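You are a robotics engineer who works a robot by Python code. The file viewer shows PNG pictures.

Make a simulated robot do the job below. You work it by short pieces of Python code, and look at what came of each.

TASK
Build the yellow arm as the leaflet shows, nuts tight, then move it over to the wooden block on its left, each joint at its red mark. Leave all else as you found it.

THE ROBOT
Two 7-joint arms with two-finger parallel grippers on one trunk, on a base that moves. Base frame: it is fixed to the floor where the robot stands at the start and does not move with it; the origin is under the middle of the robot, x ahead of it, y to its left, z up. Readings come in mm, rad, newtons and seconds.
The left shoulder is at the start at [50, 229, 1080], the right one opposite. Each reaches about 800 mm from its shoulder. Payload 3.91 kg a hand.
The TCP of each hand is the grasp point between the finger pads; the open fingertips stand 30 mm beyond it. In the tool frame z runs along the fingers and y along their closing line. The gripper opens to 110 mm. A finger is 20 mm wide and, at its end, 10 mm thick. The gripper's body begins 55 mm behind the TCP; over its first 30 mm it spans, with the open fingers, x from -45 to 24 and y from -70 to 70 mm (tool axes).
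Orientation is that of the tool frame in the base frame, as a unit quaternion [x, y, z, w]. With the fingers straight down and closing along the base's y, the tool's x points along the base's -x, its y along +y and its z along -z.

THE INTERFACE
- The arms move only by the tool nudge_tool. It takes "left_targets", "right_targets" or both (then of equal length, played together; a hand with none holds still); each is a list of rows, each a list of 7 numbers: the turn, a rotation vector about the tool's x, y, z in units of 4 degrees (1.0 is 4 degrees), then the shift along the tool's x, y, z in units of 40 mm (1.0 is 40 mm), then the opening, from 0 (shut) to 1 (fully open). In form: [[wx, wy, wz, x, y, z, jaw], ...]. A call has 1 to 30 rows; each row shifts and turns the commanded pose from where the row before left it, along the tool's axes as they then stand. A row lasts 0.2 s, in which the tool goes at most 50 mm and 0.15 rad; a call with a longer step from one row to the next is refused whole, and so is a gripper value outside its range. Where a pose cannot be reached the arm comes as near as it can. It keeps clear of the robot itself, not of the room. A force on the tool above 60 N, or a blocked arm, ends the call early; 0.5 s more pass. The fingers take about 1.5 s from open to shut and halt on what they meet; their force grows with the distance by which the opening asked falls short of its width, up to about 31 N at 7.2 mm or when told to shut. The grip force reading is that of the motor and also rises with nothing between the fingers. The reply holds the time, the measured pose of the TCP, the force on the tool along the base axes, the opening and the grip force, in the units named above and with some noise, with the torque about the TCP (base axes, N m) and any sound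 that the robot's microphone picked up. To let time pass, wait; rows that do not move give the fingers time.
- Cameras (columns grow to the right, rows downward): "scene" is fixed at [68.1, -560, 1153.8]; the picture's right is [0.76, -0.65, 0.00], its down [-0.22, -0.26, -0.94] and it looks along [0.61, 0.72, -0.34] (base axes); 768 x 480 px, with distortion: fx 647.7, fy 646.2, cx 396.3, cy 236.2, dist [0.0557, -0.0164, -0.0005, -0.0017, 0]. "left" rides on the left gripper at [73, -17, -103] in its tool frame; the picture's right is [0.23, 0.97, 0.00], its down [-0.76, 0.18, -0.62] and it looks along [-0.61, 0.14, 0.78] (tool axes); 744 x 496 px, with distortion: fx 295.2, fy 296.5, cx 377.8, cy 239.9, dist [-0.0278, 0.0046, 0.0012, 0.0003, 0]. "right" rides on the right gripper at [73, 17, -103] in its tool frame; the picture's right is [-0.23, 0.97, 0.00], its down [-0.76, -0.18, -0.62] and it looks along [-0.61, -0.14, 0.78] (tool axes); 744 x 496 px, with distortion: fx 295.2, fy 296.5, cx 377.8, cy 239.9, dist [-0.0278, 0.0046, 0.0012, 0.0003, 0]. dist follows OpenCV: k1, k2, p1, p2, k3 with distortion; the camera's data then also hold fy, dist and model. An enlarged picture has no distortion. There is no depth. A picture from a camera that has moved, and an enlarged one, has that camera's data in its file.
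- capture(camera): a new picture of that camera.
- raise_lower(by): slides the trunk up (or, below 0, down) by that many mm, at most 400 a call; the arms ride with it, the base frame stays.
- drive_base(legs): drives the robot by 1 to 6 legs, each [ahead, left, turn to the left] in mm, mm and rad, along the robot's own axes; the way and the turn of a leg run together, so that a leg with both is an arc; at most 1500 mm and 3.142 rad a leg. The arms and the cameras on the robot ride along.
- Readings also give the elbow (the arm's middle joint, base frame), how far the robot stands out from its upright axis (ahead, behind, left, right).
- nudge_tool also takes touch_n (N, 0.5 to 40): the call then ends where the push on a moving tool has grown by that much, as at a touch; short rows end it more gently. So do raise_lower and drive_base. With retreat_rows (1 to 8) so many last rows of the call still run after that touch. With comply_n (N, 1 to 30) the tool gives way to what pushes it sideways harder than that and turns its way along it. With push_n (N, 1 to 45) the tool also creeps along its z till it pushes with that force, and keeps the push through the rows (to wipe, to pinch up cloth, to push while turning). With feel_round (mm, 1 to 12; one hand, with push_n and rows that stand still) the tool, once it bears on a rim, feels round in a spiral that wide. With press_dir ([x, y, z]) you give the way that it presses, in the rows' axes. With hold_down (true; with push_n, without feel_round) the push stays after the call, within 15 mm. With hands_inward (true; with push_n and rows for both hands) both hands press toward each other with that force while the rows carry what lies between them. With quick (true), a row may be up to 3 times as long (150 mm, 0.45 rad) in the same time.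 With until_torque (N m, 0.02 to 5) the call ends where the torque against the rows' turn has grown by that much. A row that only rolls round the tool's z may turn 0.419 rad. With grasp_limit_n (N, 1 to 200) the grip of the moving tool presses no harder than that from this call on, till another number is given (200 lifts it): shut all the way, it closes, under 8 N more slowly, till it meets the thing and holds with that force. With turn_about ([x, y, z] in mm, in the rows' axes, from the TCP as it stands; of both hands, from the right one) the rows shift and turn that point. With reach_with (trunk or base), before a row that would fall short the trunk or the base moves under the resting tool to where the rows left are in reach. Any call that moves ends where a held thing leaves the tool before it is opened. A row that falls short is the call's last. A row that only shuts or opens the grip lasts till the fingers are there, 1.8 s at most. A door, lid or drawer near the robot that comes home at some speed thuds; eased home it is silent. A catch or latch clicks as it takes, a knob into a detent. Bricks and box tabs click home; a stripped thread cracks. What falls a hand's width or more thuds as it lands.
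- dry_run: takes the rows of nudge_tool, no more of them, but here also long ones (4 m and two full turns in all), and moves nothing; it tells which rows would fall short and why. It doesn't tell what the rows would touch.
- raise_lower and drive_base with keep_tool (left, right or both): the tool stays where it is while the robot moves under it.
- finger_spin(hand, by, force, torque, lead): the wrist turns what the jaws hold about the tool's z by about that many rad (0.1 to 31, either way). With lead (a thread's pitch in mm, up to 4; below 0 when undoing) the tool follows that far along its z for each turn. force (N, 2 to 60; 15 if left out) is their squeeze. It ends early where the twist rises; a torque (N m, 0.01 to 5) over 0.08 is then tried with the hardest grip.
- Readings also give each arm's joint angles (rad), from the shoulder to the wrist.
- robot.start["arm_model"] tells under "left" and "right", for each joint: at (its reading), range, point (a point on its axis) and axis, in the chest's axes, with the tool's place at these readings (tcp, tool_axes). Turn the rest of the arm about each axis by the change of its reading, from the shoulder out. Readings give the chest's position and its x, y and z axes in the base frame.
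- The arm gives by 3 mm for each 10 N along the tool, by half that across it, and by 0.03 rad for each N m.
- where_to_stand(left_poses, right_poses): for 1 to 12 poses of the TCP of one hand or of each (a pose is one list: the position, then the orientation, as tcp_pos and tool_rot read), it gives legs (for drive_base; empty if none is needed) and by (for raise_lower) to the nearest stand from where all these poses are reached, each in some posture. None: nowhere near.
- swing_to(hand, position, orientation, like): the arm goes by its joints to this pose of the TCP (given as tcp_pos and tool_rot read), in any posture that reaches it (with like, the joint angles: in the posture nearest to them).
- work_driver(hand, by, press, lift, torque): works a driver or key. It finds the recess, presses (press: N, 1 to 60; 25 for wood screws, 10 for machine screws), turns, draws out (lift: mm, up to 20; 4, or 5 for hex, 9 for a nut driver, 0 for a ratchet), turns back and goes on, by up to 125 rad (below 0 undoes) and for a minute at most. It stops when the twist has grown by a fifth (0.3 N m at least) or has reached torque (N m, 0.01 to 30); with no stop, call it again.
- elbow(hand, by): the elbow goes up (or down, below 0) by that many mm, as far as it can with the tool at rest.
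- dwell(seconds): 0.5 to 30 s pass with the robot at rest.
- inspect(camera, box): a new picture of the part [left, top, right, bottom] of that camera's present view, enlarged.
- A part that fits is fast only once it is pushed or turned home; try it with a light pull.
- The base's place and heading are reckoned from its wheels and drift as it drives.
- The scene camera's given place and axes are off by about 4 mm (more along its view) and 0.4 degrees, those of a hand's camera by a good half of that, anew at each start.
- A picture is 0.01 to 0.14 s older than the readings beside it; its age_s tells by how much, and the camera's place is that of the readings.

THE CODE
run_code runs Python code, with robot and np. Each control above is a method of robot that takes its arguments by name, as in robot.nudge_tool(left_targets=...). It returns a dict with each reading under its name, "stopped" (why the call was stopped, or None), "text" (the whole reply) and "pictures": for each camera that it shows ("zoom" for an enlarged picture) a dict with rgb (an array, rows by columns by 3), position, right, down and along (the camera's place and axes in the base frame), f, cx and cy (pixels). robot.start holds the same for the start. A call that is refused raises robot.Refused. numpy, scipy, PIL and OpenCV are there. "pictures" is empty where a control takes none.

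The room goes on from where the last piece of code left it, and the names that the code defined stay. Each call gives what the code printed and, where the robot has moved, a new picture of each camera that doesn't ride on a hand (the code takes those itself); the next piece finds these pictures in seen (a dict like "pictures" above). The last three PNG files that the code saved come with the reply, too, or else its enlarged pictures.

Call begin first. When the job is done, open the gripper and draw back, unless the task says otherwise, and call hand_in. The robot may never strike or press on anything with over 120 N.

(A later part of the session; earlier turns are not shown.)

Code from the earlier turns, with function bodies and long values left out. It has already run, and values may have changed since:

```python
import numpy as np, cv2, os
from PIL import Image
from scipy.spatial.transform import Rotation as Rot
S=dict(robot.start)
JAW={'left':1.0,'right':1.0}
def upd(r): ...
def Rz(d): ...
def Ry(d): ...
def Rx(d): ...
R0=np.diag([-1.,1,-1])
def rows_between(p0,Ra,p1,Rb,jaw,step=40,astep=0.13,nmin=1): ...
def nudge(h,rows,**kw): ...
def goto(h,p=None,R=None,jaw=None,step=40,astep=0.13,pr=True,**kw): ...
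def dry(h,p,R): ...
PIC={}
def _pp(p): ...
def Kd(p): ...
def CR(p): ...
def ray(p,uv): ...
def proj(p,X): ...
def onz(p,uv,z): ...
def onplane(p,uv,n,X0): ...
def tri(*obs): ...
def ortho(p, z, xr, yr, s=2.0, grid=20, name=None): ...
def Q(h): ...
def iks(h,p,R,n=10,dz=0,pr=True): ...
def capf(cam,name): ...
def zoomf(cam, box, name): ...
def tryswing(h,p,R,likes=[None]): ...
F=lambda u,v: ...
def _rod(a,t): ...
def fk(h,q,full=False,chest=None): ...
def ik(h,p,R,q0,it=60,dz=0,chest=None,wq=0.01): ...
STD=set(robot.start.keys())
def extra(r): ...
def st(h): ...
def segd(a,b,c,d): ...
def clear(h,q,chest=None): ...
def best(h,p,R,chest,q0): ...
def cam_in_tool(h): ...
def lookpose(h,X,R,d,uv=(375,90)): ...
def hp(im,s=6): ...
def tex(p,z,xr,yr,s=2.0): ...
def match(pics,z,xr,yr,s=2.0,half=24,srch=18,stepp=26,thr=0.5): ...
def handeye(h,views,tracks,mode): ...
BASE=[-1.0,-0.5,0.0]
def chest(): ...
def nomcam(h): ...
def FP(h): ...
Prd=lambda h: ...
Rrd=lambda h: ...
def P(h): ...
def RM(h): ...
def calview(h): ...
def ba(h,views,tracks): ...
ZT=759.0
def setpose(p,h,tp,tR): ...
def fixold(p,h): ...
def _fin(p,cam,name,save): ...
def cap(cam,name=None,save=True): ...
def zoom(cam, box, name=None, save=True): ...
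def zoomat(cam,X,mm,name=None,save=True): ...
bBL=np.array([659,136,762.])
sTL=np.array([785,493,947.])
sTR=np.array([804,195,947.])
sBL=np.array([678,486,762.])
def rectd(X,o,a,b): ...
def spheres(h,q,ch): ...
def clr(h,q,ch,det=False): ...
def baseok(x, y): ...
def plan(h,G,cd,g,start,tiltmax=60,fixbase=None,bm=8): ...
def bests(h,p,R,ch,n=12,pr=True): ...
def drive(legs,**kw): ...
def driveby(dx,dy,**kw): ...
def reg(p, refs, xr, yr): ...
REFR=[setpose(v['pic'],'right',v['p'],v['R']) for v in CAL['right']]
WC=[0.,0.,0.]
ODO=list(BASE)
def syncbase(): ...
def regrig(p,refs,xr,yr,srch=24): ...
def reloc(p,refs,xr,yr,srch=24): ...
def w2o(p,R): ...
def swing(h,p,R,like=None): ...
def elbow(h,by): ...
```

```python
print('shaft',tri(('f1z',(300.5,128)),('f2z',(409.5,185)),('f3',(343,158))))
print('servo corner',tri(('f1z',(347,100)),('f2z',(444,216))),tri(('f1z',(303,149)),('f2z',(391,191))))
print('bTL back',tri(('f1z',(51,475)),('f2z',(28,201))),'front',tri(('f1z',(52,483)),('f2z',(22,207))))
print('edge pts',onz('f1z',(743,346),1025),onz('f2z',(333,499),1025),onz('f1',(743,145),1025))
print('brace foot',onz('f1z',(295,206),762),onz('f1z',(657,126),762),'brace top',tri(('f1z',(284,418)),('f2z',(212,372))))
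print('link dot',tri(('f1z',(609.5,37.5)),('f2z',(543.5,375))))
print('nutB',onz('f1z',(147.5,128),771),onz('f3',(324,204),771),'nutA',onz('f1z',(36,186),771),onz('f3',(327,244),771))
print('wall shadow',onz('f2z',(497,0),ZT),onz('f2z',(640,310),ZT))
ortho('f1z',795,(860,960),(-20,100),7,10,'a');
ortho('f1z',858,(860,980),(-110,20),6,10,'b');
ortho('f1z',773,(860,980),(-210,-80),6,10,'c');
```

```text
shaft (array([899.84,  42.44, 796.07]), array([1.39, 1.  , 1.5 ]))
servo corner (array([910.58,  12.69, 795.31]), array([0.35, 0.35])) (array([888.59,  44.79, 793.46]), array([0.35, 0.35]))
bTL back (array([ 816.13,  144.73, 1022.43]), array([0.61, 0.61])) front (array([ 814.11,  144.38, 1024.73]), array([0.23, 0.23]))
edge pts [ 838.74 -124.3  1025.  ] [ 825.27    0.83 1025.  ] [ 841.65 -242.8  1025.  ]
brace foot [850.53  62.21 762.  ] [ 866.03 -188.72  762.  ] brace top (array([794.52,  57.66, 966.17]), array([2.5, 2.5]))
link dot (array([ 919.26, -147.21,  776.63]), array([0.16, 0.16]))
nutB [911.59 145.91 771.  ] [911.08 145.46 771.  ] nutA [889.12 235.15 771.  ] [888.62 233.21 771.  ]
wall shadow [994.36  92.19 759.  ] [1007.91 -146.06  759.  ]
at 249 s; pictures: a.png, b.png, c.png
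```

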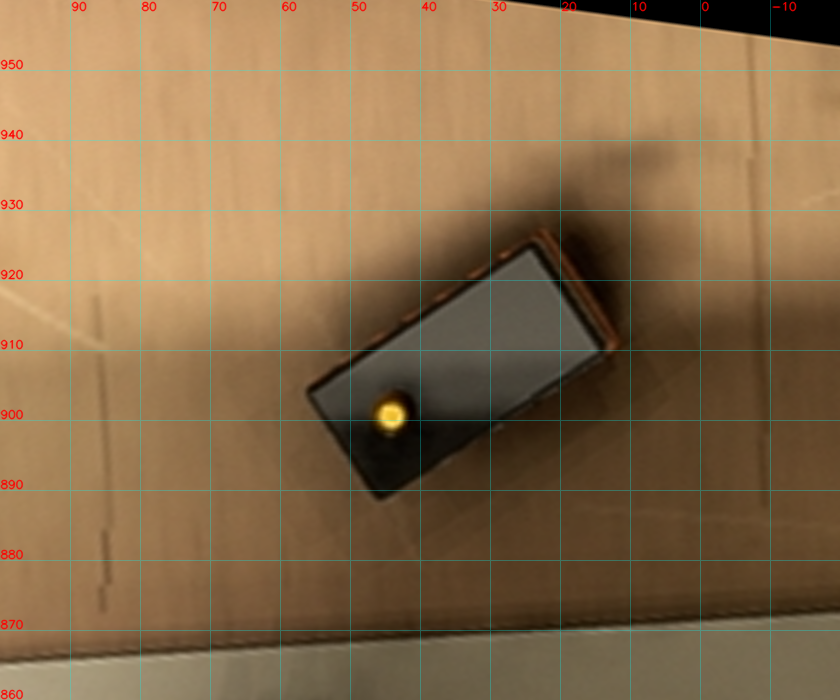

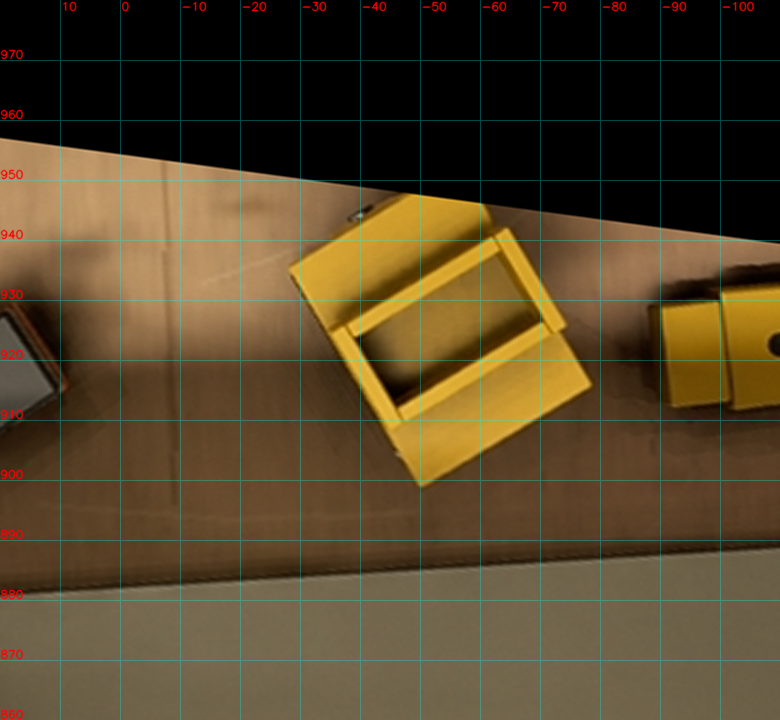

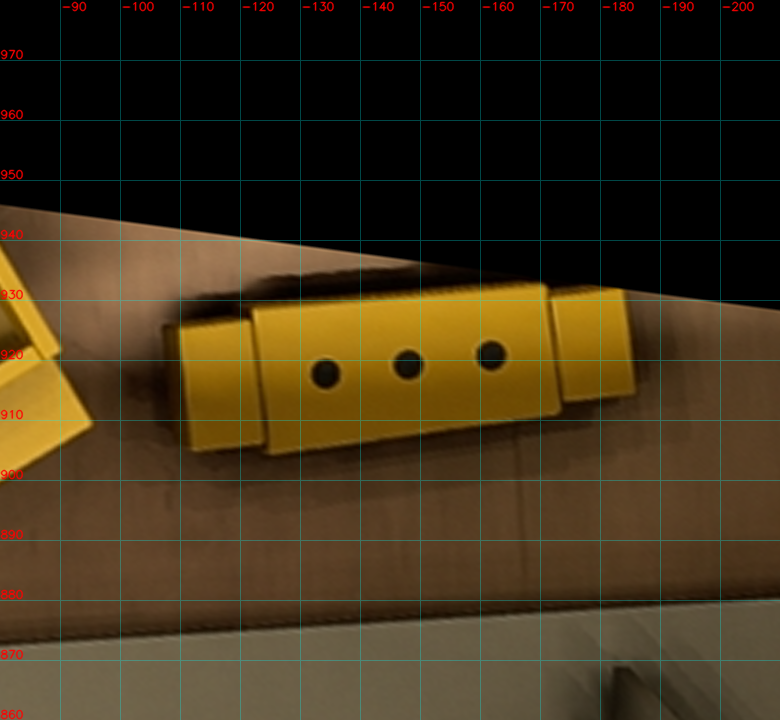

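```python
bTL=np.array([815,145,1023.5]);bTR=np.array([843,-275,1023.5])
REFB=[PIC['f1z'],PIC['f2z']]
goto('right',[850,0,1110],Rz(-175)@R0)
driveby(159-BASE[0],0-BASE[1])
z=zoom('right',[190,0,560,246],'a')
reloc(z,REFB,(850,1000),(-200,300))
ch=chest()
for nm,p,yw in [('servo',[907,34.6,814],-56.5),('servo',[907,34.6,814],123.5),('red',[925,-55,850],-60)]:
    q,e=best('right',p,Rz(yw)@R0,ch,np.array([0.4,1.4,-1.5,0.8,-0.6,0.8,-1.7 if yw<0 else 1.4]));print(nm,q,e,clr('right',q,ch,True))
```

```text
R t 251.5 p [ 849.49    0.   1109.41] x [ 1.    0.09 -0.  ] z [-0. -0. -1.] F [-0.2, -0.5, -0.2] T [0.0, -0.01, -0.02] w 110.1 gf 0.1 q [ 0.58  2.21 -1.33  1.45 -0.9   1.1   0.44]
drive [[-6.42, -28.14, 0.0]] dt 2.8 [141.7, 0.6, 1.362] chest [ 145.9    4.4 1281.    78.8] stop stopped in leg 1: the robot was blocked (the scanner: something stands in the base's way); the commanded pose is now the measured one ['stops so far: 1', "stopped in leg 1: the robot was blocked (the scanner: something stands in the base's way); the commanded pose is now the measured one"]
reg n 50 46 cam shift [-0.97  1.77] rot -0.22 dz 2.2
BASE [145.05   9.19  78.58] WC [0.61 1.42 5.38]
servo [ 0.63  1.31 -1.94  0.58 -0.37  0.81 -2.  ] 0.0717287710635744 (np.float64(5.317321672724745), (np.int64(6), np.int64(0)))
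servo [ 0.63  1.31 -1.95  0.58 -0.37  0.81  1.14] 0.07171047365164072 (np.float64(5.333250191839284), (np.int64(6), np.int64(0)))
red [ 0.21  1.4  -1.64  0.51 -0.19  0.9  -2.17] 0.08719127229927592 (np.float64(7.575099397537429), (np.int64(34), np.int64(2)))
at 254 s; pictures: scene, a.png
```

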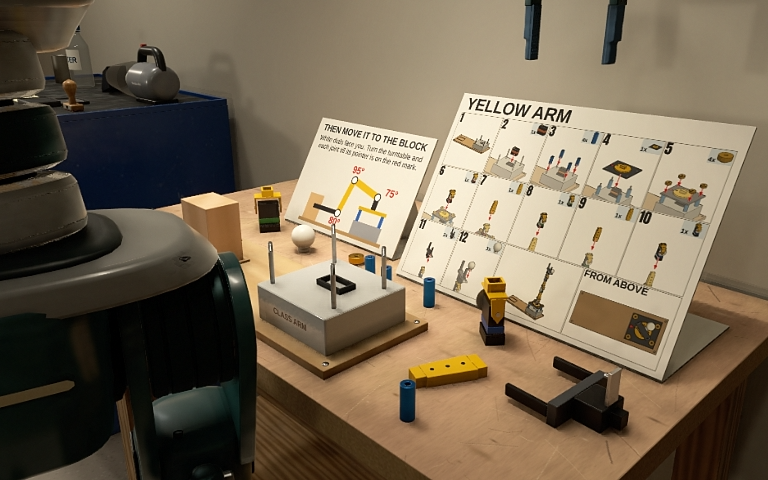

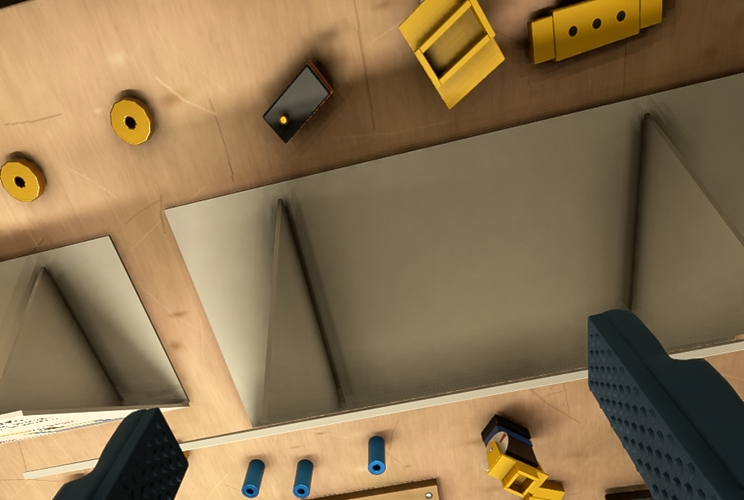

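```python
goto('right',[800,0,1130],Rz(-250)@R0,jaw=0.42)
OUT=[]
for yw in range(-250,1,15):
    goto('right',[800,0,1130],Rz(yw)@R0,pr=False)
    pos,Rt=fk('right',Q('right'));c=np.array(S['chest position']);d=-np.array(S['chest axes'][1]);dt=Rt.T@d
    OUT.append((np.degrees(np.arctan2(dt[1],dt[0])),S['stands out'][3]-(pos-c)@d))
    if extra(S): print(yw,extra(S));break
print(np.round(OUT,0).tolist());st('right')
```

```text
R t 256.8 p [ 800.59    0.38 1130.47] x [ 0.34 -0.94  0.  ] z [ 0. -0. -1.] F [0.1, 0.3, -0.8] T [0.01, 0.0, -0.03] w 46.3 gf 0.1 q [ 0.28  2.45 -1.32  1.75 -0.59  0.87  1.65] stops so far: 1
-250 ['stops so far: 1']
[[-58.0, 61.0]]
R t 257.5 p [ 799.43    0.15 1130.24] x [ 0.35 -0.94 -0.01] z [-0.    0.01 -1.  ] F [-1.0, 0.4, -0.8] T [0.0, -0.01, 0.01] w 46.3 gf 0.1 q [ 0.3   2.45 -1.33  1.75 -0.59  0.88  1.63] stops so far: 1
at 257 s; pictures: scene
```

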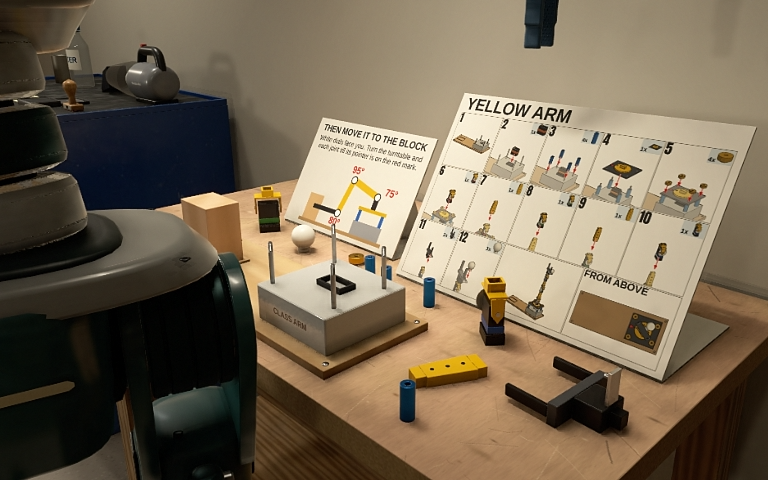

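```python
STD.add('stops so far')
OUT=[]
for yw in range(-295,15,15):
    goto('right',[800,0,1130],Rz(yw)@R0,pr=False)
    pos,Rt=fk('right',Q('right'));c=np.array(S['chest position']);d=-np.array(S['chest axes'][1]);dt=Rt.T@d
    OUT.append((np.degrees(np.arctan2(dt[1],dt[0])),S['stands out'][3]-(pos-c)@d))
    if extra(S): print(yw,extra(S));break
print(np.round(OUT,0).tolist());st('right')
```

```text
[[-104.0, 61.0], [-88.0, 57.0], [-74.0, 61.0], [-59.0, 60.0], [-44.0, 63.0], [-28.0, 82.0], [-14.0, 95.0], [1.0, 102.0], [16.0, 100.0], [31.0, 97.0], [46.0, 89.0], [61.0, 76.0], [76.0, 61.0], [92.0, 56.0], [106.0, 61.0], [122.0, 60.0], [136.0, 56.0], [151.0, 48.0], [167.0, 47.0], [-178.0, 46.0], [-164.0, 49.0]]
R t 279.0 p [ 798.34    0.28 1129.88] x [-1.   -0.09  0.01] z [-0.01 -0.01 -1.  ] F [0.9, -0.4, 0.6] T [-0.02, -0.01, -0.03] w 46.3 gf 0.1 q [ 1.08  2.31 -1.36  1.75 -1.28  1.37 -2.41]
at 279 s; pictures: scene
```

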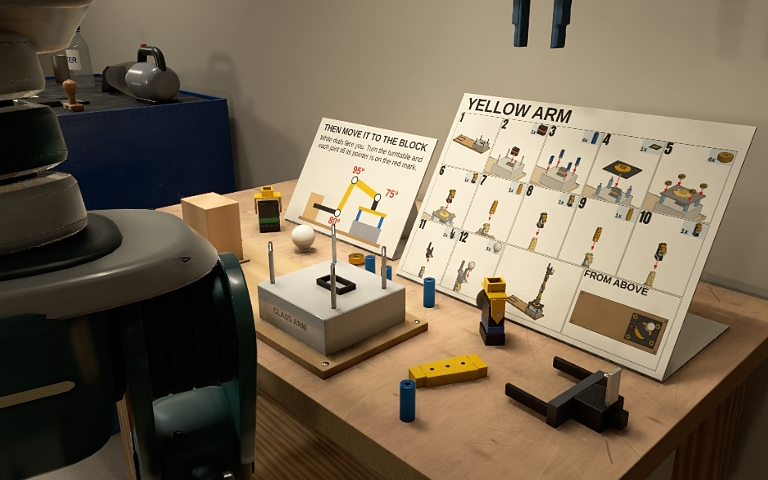

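```python
def fclr(h,q=None):
    q=Q(h) if q is None else q
    pos,Rt,pts,axs=fk(h,q,True,chest());W=pts[5];sg=1 if (pts[3]-W)@axs[4]>0 else -1
    X=W+sg*axs[4]*np.arange(0,301,3)[:,None]
    d=min(rectd(X,bTL,bTR,bBL).min(),rectd(X,sTL,sTR,sBL).min())
    u=W-pts[1];u/=np.linalg.norm(u);up=np.array([0,0,1.])-u*u[2];up/=np.linalg.norm(up);sd=np.cross(u,up);e=pts[3]-pts[1]
    return round(d,1),round(np.degrees(np.arctan2(e@sd,e@up)),1)
goto('right',[860,-30,1120],Rz(-60)@R0);print(fclr('right'))
goto('right',[918,-55,1075],Rz(-60)@R0);print(fclr('right'))
elbow('right',60);print(fclr('right'))
cap('right','a');zoomat('right',[925,-55,840],130,'b');
```

```text
R t 281.1 p [ 859.44  -30.81 1119.1 ] x [-0.5   0.87  0.  ] z [-0.  0. -1.] F [0.3, -0.2, -0.2] T [0.04, 0.01, -0.02] w 46.3 gf 0.1 q [ 0.97  2.22 -1.4   1.45 -1.17  1.31 -1.51]
(np.float64(287.5), np.float64(62.8))
R t 282.0 p [ 917.36  -55.7  1075.84] x [-0.5   0.87  0.  ] z [ 0.    0.01 -1.  ] F [0.2, -0.4, 0.2] T [0.01, -0.04, 0.01] w 46.3 gf 0.1 q [ 1.02  2.03 -1.55  1.09 -1.12  1.27 -1.72]
(np.float64(257.6), np.float64(59.8))
R t 283.4 p [ 917.73  -55.72 1076.37] x [-0.5   0.87  0.  ] z [ 0.01  0.01 -1.  ] F [0.3, -0.6, -0.2] T [-0.01, -0.01, -0.01] w 46.3 gf 0.1 q [ 0.43  2.05 -1.47  1.09 -0.6   1.06 -1.92]
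   elbow [646.7, -102.7, 1394.6]
(np.float64(258.4), np.float64(30.1))
at 283 s; pictures: scene, a.png, b.png
```

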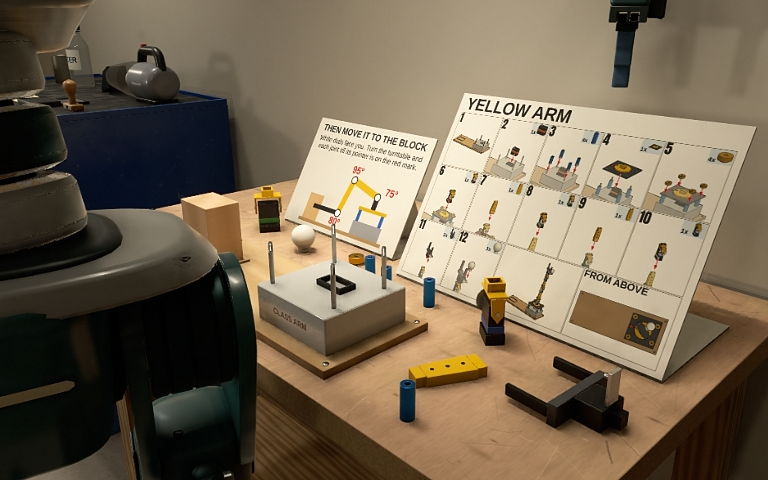

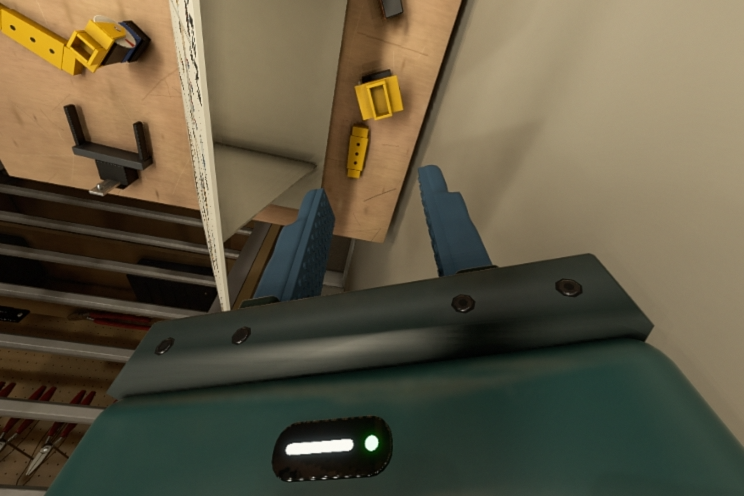

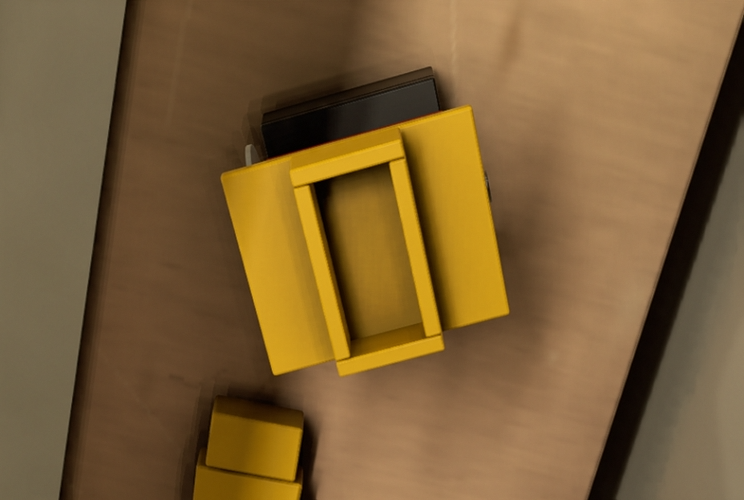

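```python
PIC['rj']=PIC['b']
ims=[ortho(k,850,(890,960),(-90,-20),6,10) for k in ['rj','f1z','f2z','f3z']]
Image.fromarray(np.vstack([np.hstack(ims[:2]),np.hstack(ims[2:])])).save('a.png')
```

```text
at 283 s; pictures: a.png
```

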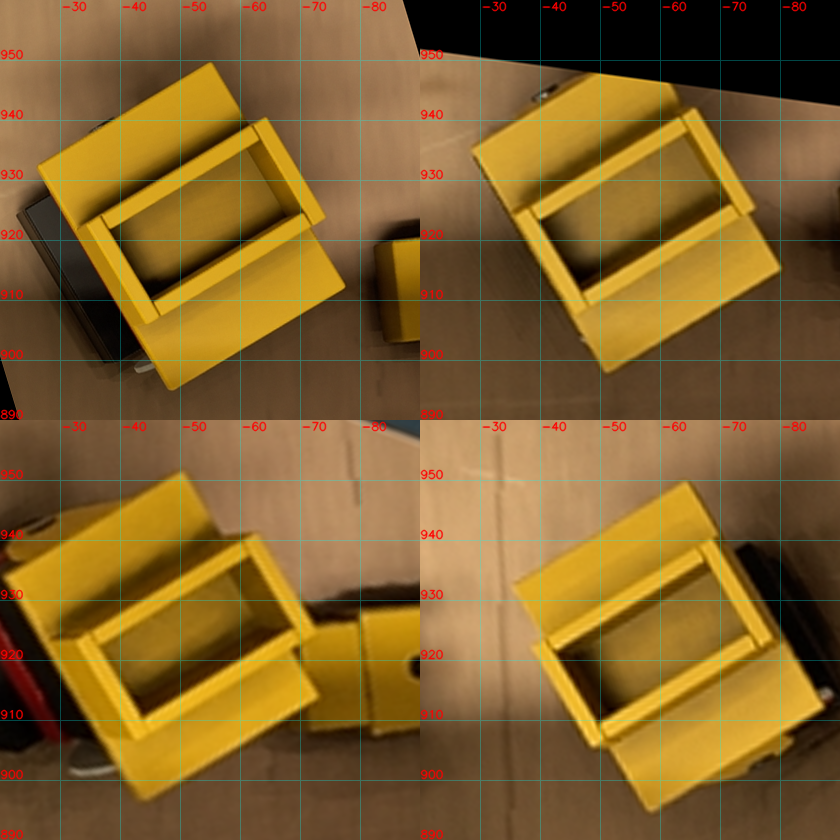

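```python
Rr=Rz(-59.3)@R0
elbow('right',40);print(fclr('right'))
for z in [1020,970,930,900]:
    goto('right',[922,-56,z],Rr,step=25);print(fclr('right'))
    if extra(S) or S['stopped']: break
cap('right','a');
```

```text
R t 284.4 p [ 917.81  -56.58 1077.93] x [-0.5   0.87 -0.  ] z [ 0.01  0.   -1.  ] F [-0.2, 0.6, 0.2] T [-0.02, 0.0, 0.02] w 46.3 gf 0.0 q [ 0.07  2.08 -1.44  1.09 -0.22  0.99 -2.1 ] right hand out of reach, approached as far as the arm can: row 1
   elbow [652.8, -62.7, 1411.9]
(np.float64(259.8), np.float64(10.8))
R t 285.4 p [ 923.64  -55.84 1021.08] x [-0.51  0.86 -0.  ] z [-0. -0. -1.] F [-0.2, 0.7, -0.8] T [0.01, -0.02, 0.02] w 46.3 gf 0.1 q [ 0.07  1.93 -1.44  1.01 -0.25  0.94 -2.11]
(np.float64(210.3), np.float64(11.5))
R t 286.4 p [921.37 -55.9  968.16] x [-0.51  0.86 -0.  ] z [ 0. -0. -1.] F [0.4, -0.1, -0.5] T [-0.02, 0.01, -0.01] w 46.3 gf 0.0 q [ 0.07  1.81 -1.45  0.96 -0.26  0.87 -2.11]
(np.float64(163.5), np.float64(11.3))
R t 287.3 p [921.25 -53.14 930.35] x [-0.5   0.86 -0.  ] z [ 0.  0. -1.] F [0.0, -0.8, 0.5] T [-0.01, 0.0, -0.03] w 46.3 gf 0.0 q [ 0.07  1.71 -1.44  0.88 -0.27  0.85 -2.1 ]
(np.float64(134.0), np.float64(11.9))
R t 288.1 p [921.02 -55.81 898.78] x [-0.51  0.86  0.01] z [-0.01  0.01 -1.  ] F [0.4, -0.7, -0.2] T [0.0, 0.01, 0.02] w 46.3 gf 0.0 q [ 0.07  1.61 -1.45  0.77 -0.25  0.86 -2.14]
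(np.float64(110.9), np.float64(11.5))
at 288 s; pictures: scene, a.png
```

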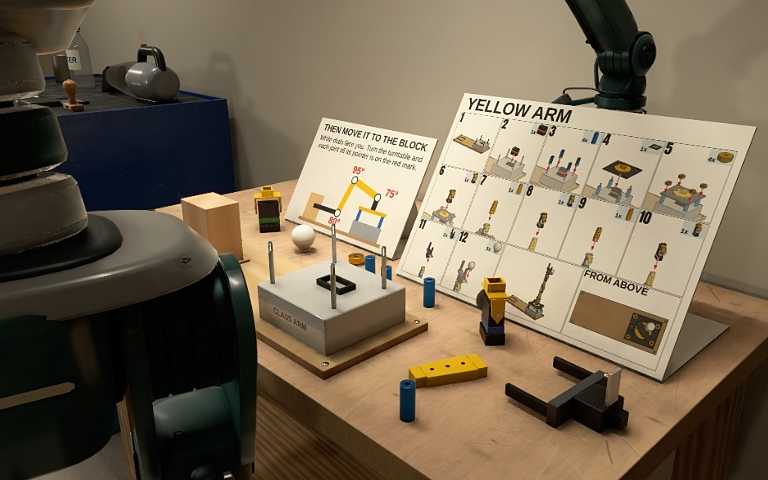

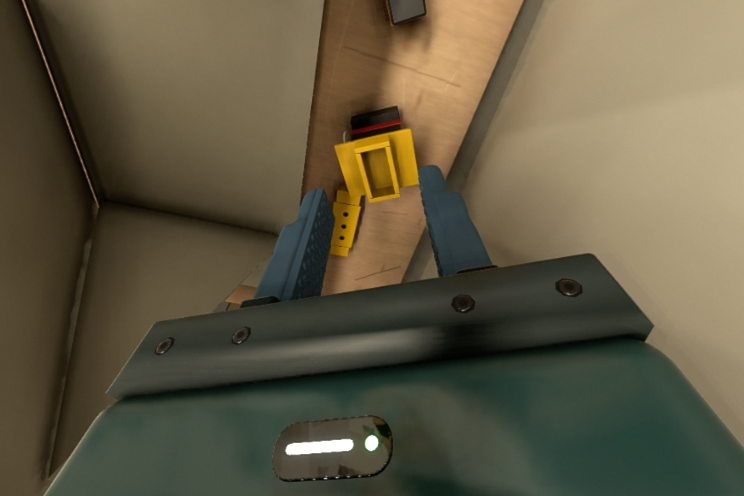

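```python
CMD={}
def sync(h,wait=True):
    if wait: upd(robot.dwell(seconds=0.5))
    CMD[h]=FP(h)
def goto(h,p=None,R=None,jaw=None,step=40,astep=0.13,pr=True,hold=0,**kw):
    p0,Ra=CMD.get(h) or FP(h)
    a,b=FP(h)
    if np.linalg.norm(a-p0)>12 or Rot.from_matrix(b.T@Ra).magnitude()>0.08: p0,Ra=a,b
    p=p0 if p is None else np.array(p,float)
    R=Ra if R is None else R
    jaw=JAW[h] if jaw is None else jaw
    r=nudge(h,rows_between(p0,Ra,p,R,jaw,step,astep)+[[0,0,0,0,0,0,float(jaw)]]*hold,**kw)
    CMD[h]=FP(h) if (r['stopped'] or 'out of reach' in r['text'] or any(k in kw for k in('push_n','comply_n'))) else (p,R)
    if pr: st(h)
    return r
def fine(h,p,R,tol=0.6,n=3,pr=True,**kw):
    p=np.array(p,float);goto(h,p,R,pr=False,hold=1,**kw)
    for i in range(n):
        if S['stopped'] or 'out of reach' in S['text']: break
        a,b=FP(h)
        if np.linalg.norm(a-p)<tol and Rot.from_matrix(b.T@R).magnitude()<0.005: break
        CMD[h]=(a,b);goto(h,p,R,pr=False,hold=1)
    if pr: st(h)
def rel(h,d,**kw): return goto(h,(CMD.get(h) or FP(h))[0]+np.array(d,float),**kw)
def jaw(h,w,pr=True,n=2,**kw):
    r=nudge(h,[[0,0,0,0,0,0,float(w/110)]]*n,**kw)
    if pr: st(h)
    return r
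_drive=drive
def drive(legs,**kw):
    r=_drive(legs,**kw);CMD.clear();return r
def trunk(by,**kw):
    r=upd(robot.raise_lower(by=by,**kw));CMD.clear();print('trunk',chest()[2],r['stopped'],extra(r));return r
_swing=swing
def swing(h,p,R,like=None):
    r=_swing(h,p,R,like);CMD.pop(h,None);return r
sync('right')
zoomat('right',[924,-56,835],90,'a')
ortho('a',841.5,(895,955),(-90,-25),8,10,'b');
```

```text
at 289 s; pictures: scene, a.png, b.png
```

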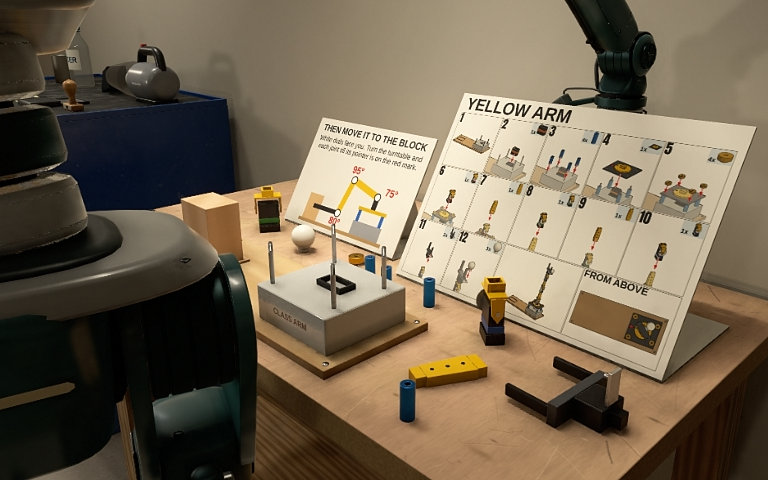

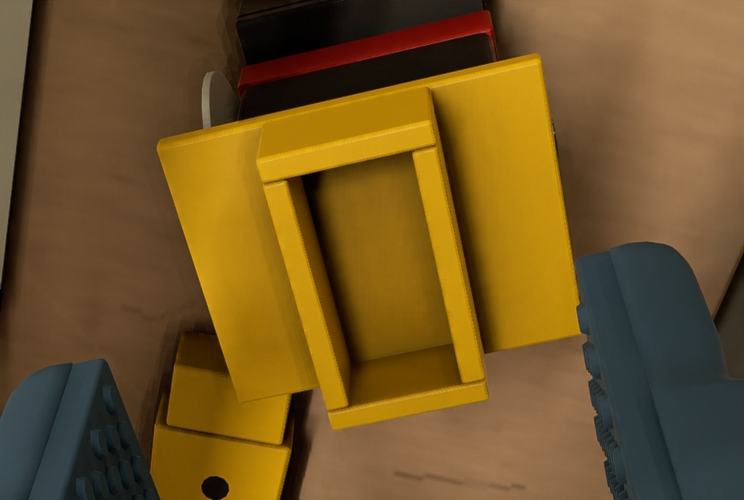

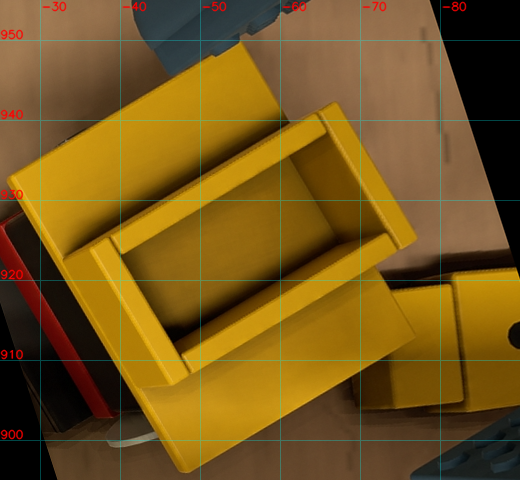

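```python
Rr=Rz(-58.8)@R0
fine('right',[924.5,-56.7,880],Rr)
goto('right',[924.5,-56.7,862],Rr,step=6,touch_n=4);print(fclr('right'))
jaw('right',0,grasp_limit_n=20)
cap('right','a')
rel('right',[0,0,25],step=10,hold=2)
cap('right','b');
```

```text
R t 290.6 p [924.88 -56.49 880.15] x [-0.52  0.85 -0.  ] z [ 0. -0. -1.] F [-0.1, 0.2, 0.5] T [0.04, -0.02, -0.03] w 46.3 gf 0.2 q [ 0.07  1.53 -1.44  0.68 -0.27  0.87 -2.15]
R t 291.8 p [924.96 -56.76 862.33] x [-0.52  0.85 -0.  ] z [ 0.  0. -1.] F [0.3, -0.3, 0.9] T [0.02, -0.02, -0.01] w 46.3 gf 0.2 q [ 0.07  1.46 -1.44  0.59 -0.27  0.88 -2.16]
(np.float64(83.2), np.float64(12.7))
R t 293.4 p [924.96 -56.76 862.33] x [-0.52  0.85 -0.  ] z [ 0.  0. -1.] F [-0.4, -0.5, -0.4] T [-0.02, 0.02, 0.01] w 19.7 gf 17.8 q [ 0.07  1.46 -1.44  0.59 -0.27  0.88 -2.16] left_mean force: [0.03, -0.06, -0.01] right_mean force: [-0.13, -0.14, -0.03]
R t 294.6 p [926.01 -57.93 888.2 ] x [-0.52  0.85 -0.  ] z [ 0. -0. -1.] F [-0.8, 1.1, -0.8] T [0.03, 0.01, 0.01] w 19.7 gf 18.2 q [ 0.06  1.55 -1.44  0.7  -0.26  0.87 -2.15] left_mean force: [-0.11, 0.18, -0.16] right_mean force: [-0.3, 0.11, -0.6]
at 295 s; pictures: scene, a.png, b.png
```

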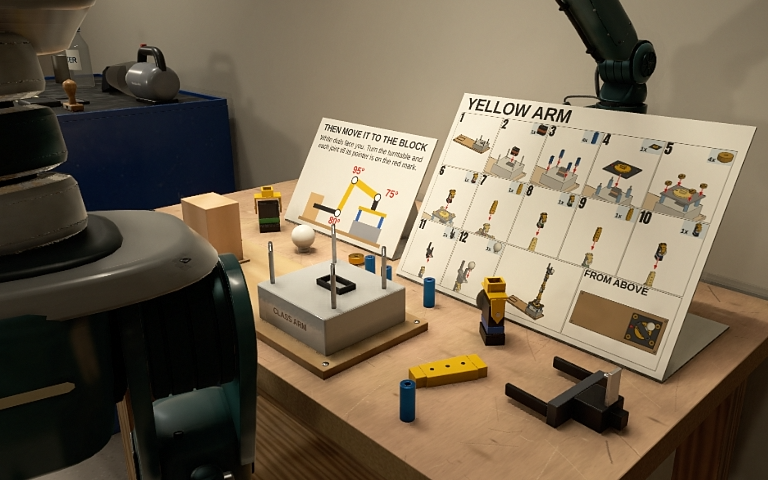

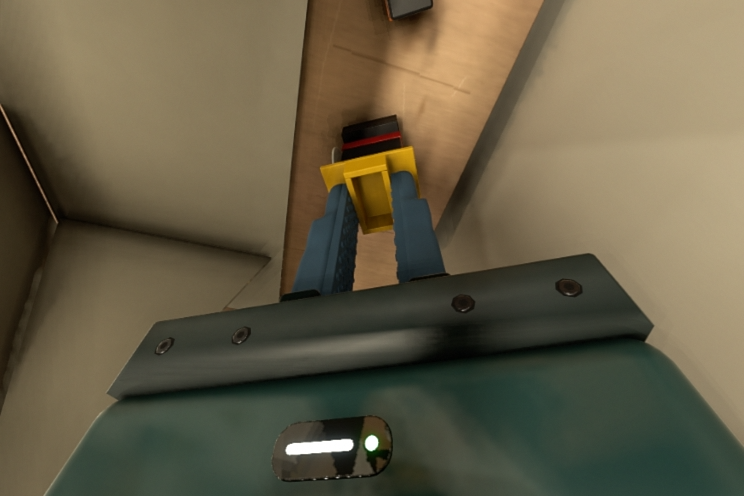

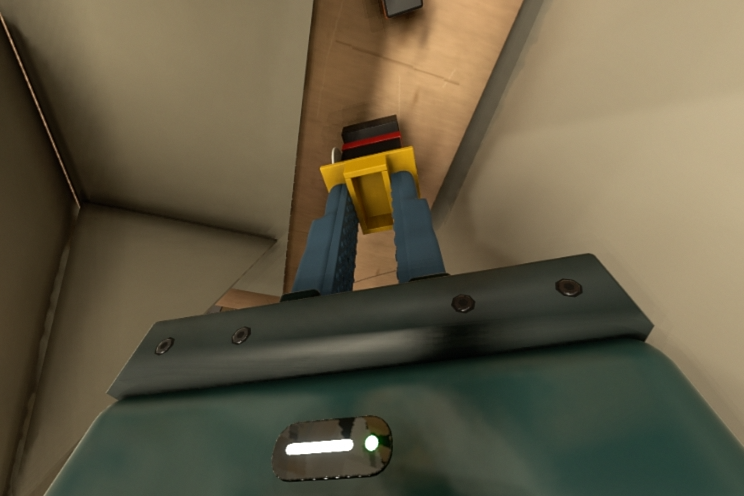

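```python
STD|={'left_mean force','right_mean force'}
def dry(h,p,R,via=[]):
    rows=[];a,b=FP(h)
    for pp,RR in list(via)+[(p,R)]:
        rows+=rows_between(a,b,np.array(pp,float),RR,JAW[h],step=80,astep=0.4);a,b=np.array(pp,float),RR
    r=robot.dry_run(**{h+'_targets':rows});print(len(rows),r['text']);return r
goto('right',[920,-56,1165],Rr,step=25)
goto('right',[760,-20,1165],Rr,step=30)
dry('right',[500,220,900],Rz(-60)@R0,via=[([620,200,1050],Rz(-60)@R0)])
dry('right',[500,220,900],Rz(-120)@R0,via=[([620,200,1050],Rz(-100)@R0)])
```

```text
R t 297.5 p [ 921.13  -57.76 1163.67] x [-0.52  0.85 -0.  ] z [-0. -0. -1.] F [-0.3, 0.1, 0.3] T [0.0, 0.01, 0.04] w 19.7 gf 17.8 q [ 0.07  2.2  -1.41  1.02 -0.22  1.19 -2.14]
R t 299.2 p [ 759.92  -22.89 1164.5 ] x [-0.52  0.85  0.  ] z [-0.  0. -1.] F [0.1, -0.2, -0.5] T [-0.02, 0.01, 0.0] w 19.7 gf 17.9 q [ 0.7   2.56 -1.32  1.89 -0.94  1.12 -1.47]
7 every row is in reach
7 every row is in reach
at 299 s; pictures: scene
```

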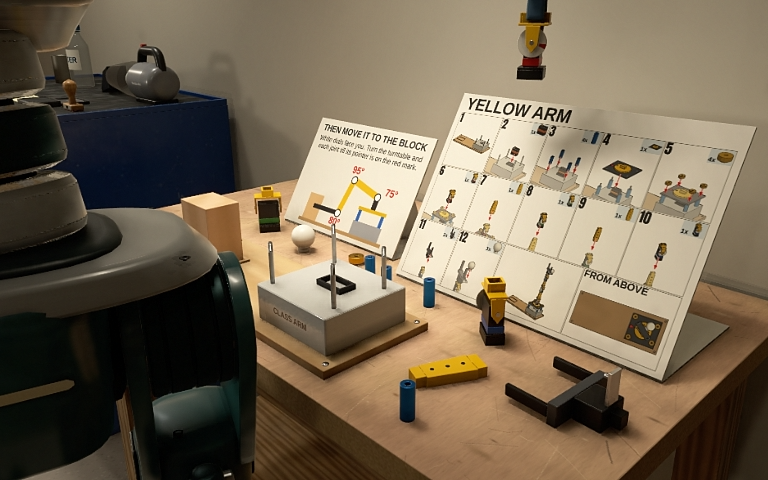

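```python
zoom('scene',[468,0,596,86],'a')
goto('right',[620,200,1100],Rr,step=30);print(S['right_elbow'])
goto('right',[510,235,960],Rr,step=30);print(S['right_elbow'])
goto('right',[510,235,885],Rr,step=20);print(S['right_elbow'])
cap('right','b');
```

```text
R t 301.5 p [ 619.49  197.2  1097.82] x [-0.52  0.85  0.  ] z [-0.  0. -1.] F [0.7, 0.1, -0.7] T [-0.04, 0.03, -0.01] w 19.7 gf 18.4 q [ 0.33  2.09 -0.62  2.24 -1.3   1.09 -0.39]
[643.2, -81.7, 1421.5]
R t 303.4 p [510.02 233.71 957.57] x [-0.52  0.85  0.  ] z [ 0.    0.01 -1.  ] F [-0.5, -0.4, -0.5] T [0.03, 0.0, 0.0] w 19.7 gf 18.0 q [ 0.05  1.24 -0.44  2.29 -2.08  1.52  0.07]
[668.9, -34.6, 1174.4]
R t 304.7 p [509.64 232.89 883.51] x [-0.52  0.85  0.  ] z [-0.  0. -1.] F [0.1, -0.5, -0.3] T [0.01, 0.0, 0.0] w 19.7 gf 17.7 q [-0.    1.12 -0.55  2.14 -2.25  1.4   0.01]
[651.6, -34.3, 1138.5]
at 305 s; pictures: scene, a.png, b.png
```

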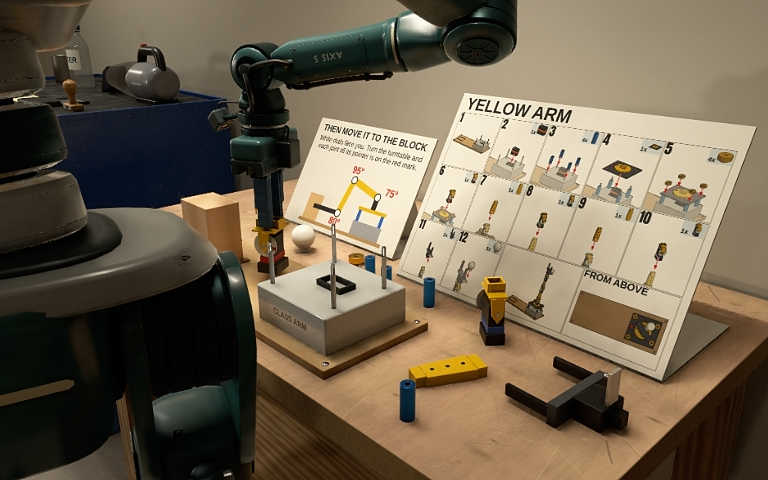

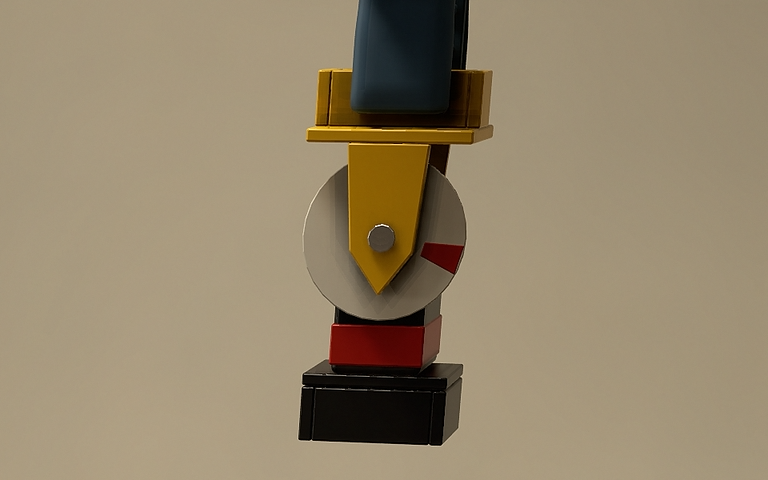

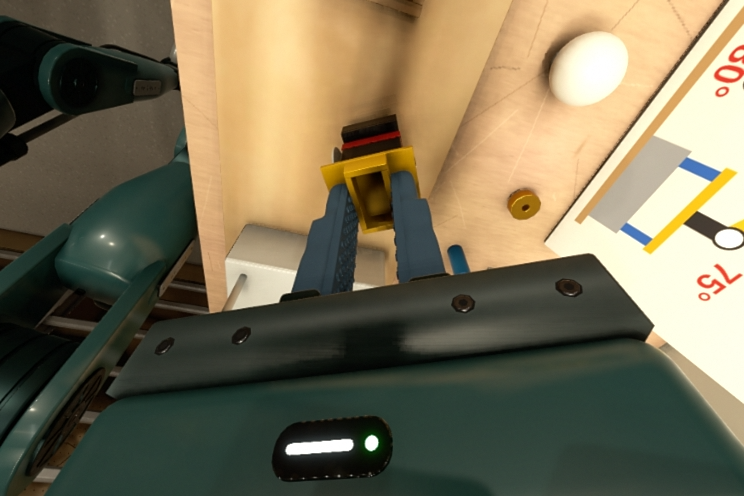

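```python
def setdown(h,zmin,touch=3,step=3):
    sync(h);p=CMD[h][0].copy();p[2]=zmin
    r=goto(h,p,step=step,touch_n=touch);upd(robot.dwell(seconds=0.5));print('   mean F',S[h+'_mean force'],'z',P(h)[2].round(1));return r
fine('right',[510,235,882],Rr)
setdown('right',868)
```

```text
R t 306.2 p [510.04 234.94 882.35] x [-0.52  0.85 -0.  ] z [ 0. -0. -1.] F [-0.6, -0.3, -0.3] T [0.02, 0.01, 0.01] w 19.7 gf 17.9 q [ 0.01  1.11 -0.56  2.13 -2.26  1.41  0.  ]
R t 308.4 p [510.06 235.35 873.17] x [-0.52  0.85 -0.01] z [ 0. -0. -1.] F [0.7, -1.2, 0.0] T [-0.04, 0.03, -0.02] w 19.7 gf 17.8 q [ 0.01  1.09 -0.57  2.1  -2.28  1.4  -0.01] STOP: stopped in row 5 (right hand): the force on the tool changed by as much as was asked; the commanded pose now lies on the row's line, as far along as the tool got stopped in row 5 (right hand): the force on the tool changed by as much as was asked; the commanded pose now lies on the row's line, as far along as the tool got
   mean F [0.03, -0.07, 0.02] z 872.8
at 309 s; pictures: scene
```

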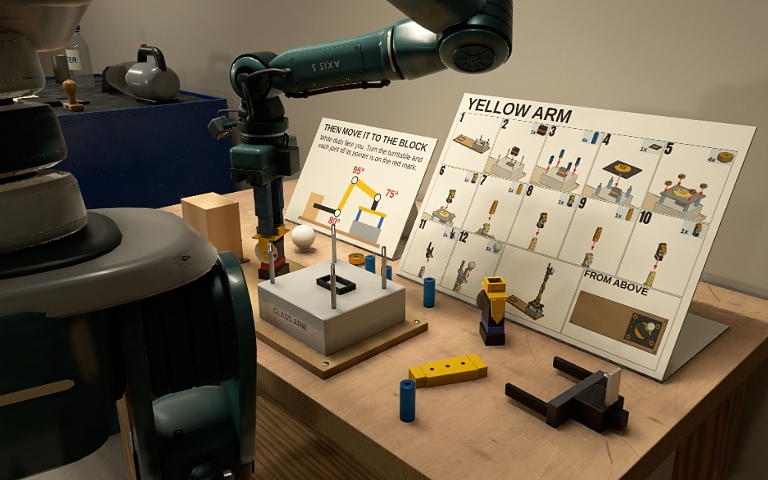

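```python
def extra(r):
    out=[]
    for l in r['text'].split('\n'):
        k=l.split(':')[0]
        if k in STD or 'joints allow a turn' in k or l==r.get('stopped'): continue
        out.append(l)
    return out
def st(h):
    R=RM(h);s=S.get('stopped')
    if s and 'changed by as much as was asked' in s: s='touch'
    print(h[0].upper(),'t',S['t'],'p',P(h).round(1),'x',R[:,0].round(3),'z',R[:,2].round(3),'F',S[h+'_contact_force'],'T',S[h+'_wrist_torque'],'w',S[h+'_grip_width'],'gf',S[h+'_finger_force'],'q',Q(h),*( ['STOP:',s] if s else []),*extra(S))
jaw('right',40)
rel('right',[0,0,70],step=20)
cap('right','a')
goto('right',[620,200,1100],Rr)
goto('right',[780,40,1130],Rr)
Rs=Rz(-56.5)@R0
goto('right',[912,35,1080],Rs)
elbow('right',80);print(fclr('right'));sync('right')
zoomat('right',[907,35,790],100,'sv1')
ortho('sv1',794,(870,940),(0,70),8,10,'c');
```

```text
R t 309.6 p [510.7 235.1 873.1] x [-0.52  0.85  0.  ] z [-0.  0. -1.] F [0.2, 0.5, -0.5] T [-0.03, 0.01, -0.02] w 40.8 gf 0.1 q [ 0.    1.1  -0.57  2.1  -2.27  1.38 -0.01]
R t 311.0 p [511.8 235.5 943.5] x [-0.52  0.85  0.  ] z [-0.  0. -1.] F [-0.5, 0.2, 0.4] T [-0.01, -0.02, 0.02] w 40.8 gf 0.2 q [ 0.05  1.22 -0.47  2.25 -2.11  1.49  0.05]
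R t 312.5 p [ 621.5  198.6 1099.9] x [-0.52  0.86  0.  ] z [-0.01 -0.   -1.  ] F [-0.1, 0.5, -0.5] T [-0.03, 0.0, 0.0] w 40.8 gf 0.1 q [ 0.29  2.1  -0.6   2.22 -1.28  1.08 -0.41]
R t 314.2 p [ 782.    39.3 1129.6] x [-0.52  0.85  0.  ] z [-0.01 -0.   -1.  ] F [0.4, 0.8, 0.0] T [-0.01, -0.02, -0.02] w 40.8 gf 0.0 q [ 0.68  2.33 -1.23  1.82 -1.05  1.12 -1.28]
R t 315.4 p [ 913.1   31.7 1078.6] x [-0.55  0.83  0.01] z [-0.01  0.   -1.  ] F [-0.5, 0.0, 0.6] T [0.01, 0.0, 0.03] w 40.8 gf 0.0 q [ 0.66  1.94 -1.25  1.13 -1.04  1.24 -1.63]
R t 317.2 p [ 913.3   31.6 1075.8] x [-0.55  0.83  0.  ] z [-0.01  0.   -1.  ] F [0.4, -0.2, -0.5] T [0.0, 0.01, 0.01] w 40.8 gf 0.0 q [-0.13  2.08 -1.11  1.14 -0.32  0.99 -1.94] right hand out of reach, approached as far as the arm can: row 1
   elbow [661.0, -30.9, 1418.5]
(np.float64(259.0), np.float64(15.4))
at 318 s; pictures: scene, a.png, sv1.png, c.png
```

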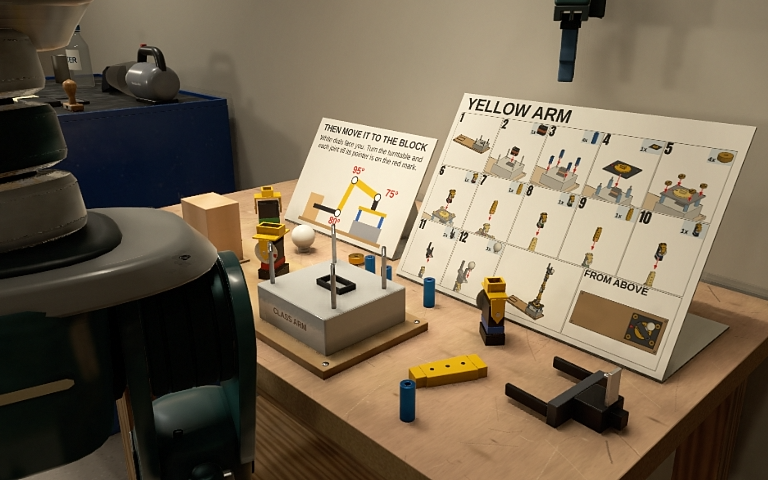

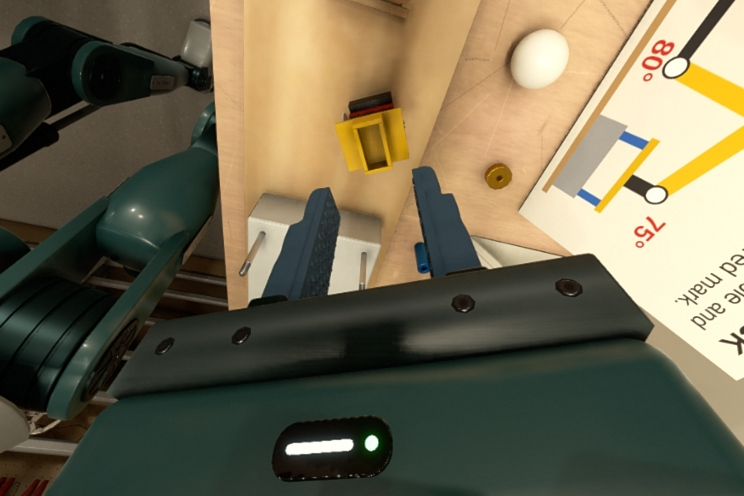

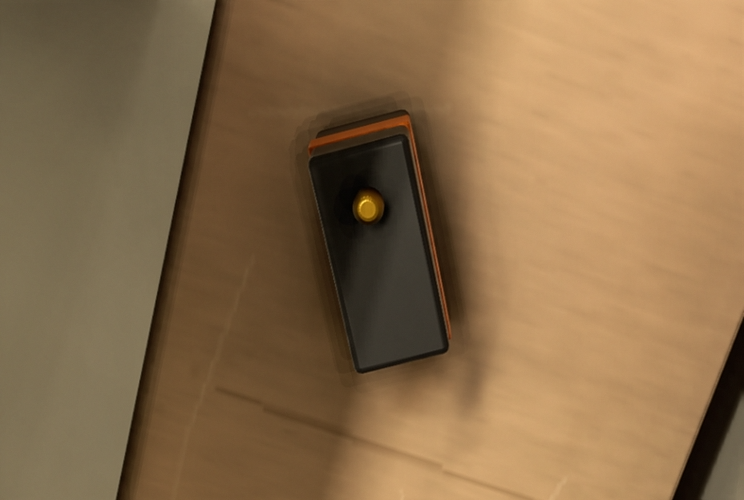

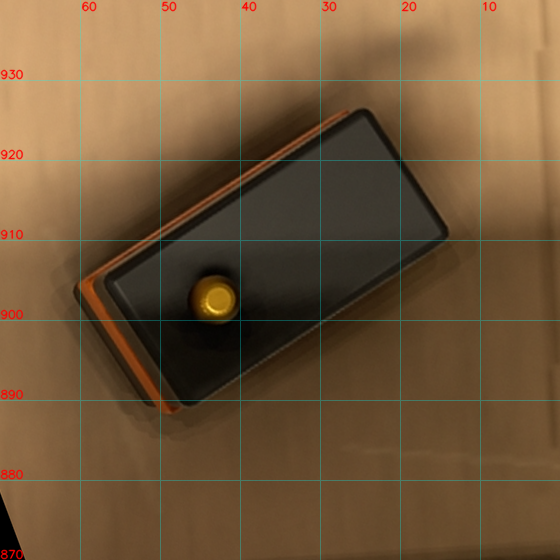

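```python
ch=chest();print(ch)
for s in [0,8]:
  for tilt in [0,4,-4]:
    R=Ry(tilt)@Rs;tip=np.array([907.9+0.55*s,35.6-0.83*s,785]);p=tip-R[:,2]*30
    q,e=best('right',p,R,ch,np.array([0.3,1.35,-1.5,0.6,-0.3,0.8,-2.0]));q2,e2,m=ik('right',p,R,[-0.13,1.35,-1.11,0.6,-0.3,0.85,-2.0],chest=ch)
    print(s,tilt,q,round(e,1),fclr('right',q),'| keep swivel',q2,fclr('right',q2))
```

```text
[np.float64(145.05180480431295), np.float64(9.185807225697516), 1282.0, np.float64(78.58056689986722)]
0 0 [ 0.66  1.3  -2.01  0.56 -0.32  0.81 -2.01] 0.1 (np.float64(45.4), np.float64(15.0)) | keep swivel [ 0.25  1.3  -1.23  0.56 -0.79  0.87 -1.88] (np.float64(41.5), np.float64(38.0))
0 4 [ 0.49  1.16 -1.8   0.23 -0.33  1.06 -2.07] 0.4 (np.float64(39.5), np.float64(17.6)) | keep swivel [ 0.39  1.16 -1.35  0.24 -0.71  1.07 -2.03] (np.float64(37.8), np.float64(38.4))
0 -4 [ 0.74  1.37 -2.06  0.73 -0.43  0.66 -1.93] 0.0 (np.float64(40.2), np.float64(17.2)) | keep swivel [ 0.16  1.37 -1.19  0.73 -0.84  0.73 -1.78] (np.float64(37.0), np.float64(35.6))
8 0 [ 0.6   1.28 -1.97  0.5  -0.3   0.84 -2.04] 0.1 (np.float64(45.6), np.float64(14.2)) | keep swivel [ 0.25  1.28 -1.24  0.5  -0.76  0.9  -1.93] (np.float64(41.9), np.float64(37.3))
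8 4 [ 0.42  1.12 -1.59  0.14 -0.47  1.1  -2.09] 2.9 (np.float64(36.3), np.float64(24.2)) | keep swivel [ 0.39  1.13 -1.37  0.15 -0.67  1.11 -2.08] (np.float64(35.9), np.float64(35.8))
8 -4 [ 0.69  1.36 -2.02  0.69 -0.39  0.68 -1.97] 0.1 (np.float64(41.8), np.float64(16.1)) | keep swivel [ 0.16  1.36 -1.19  0.69 -0.81  0.74 -1.83] (np.float64(38.5), np.float64(34.9))
at 318 s; pictures: none, as the robot has not moved
```

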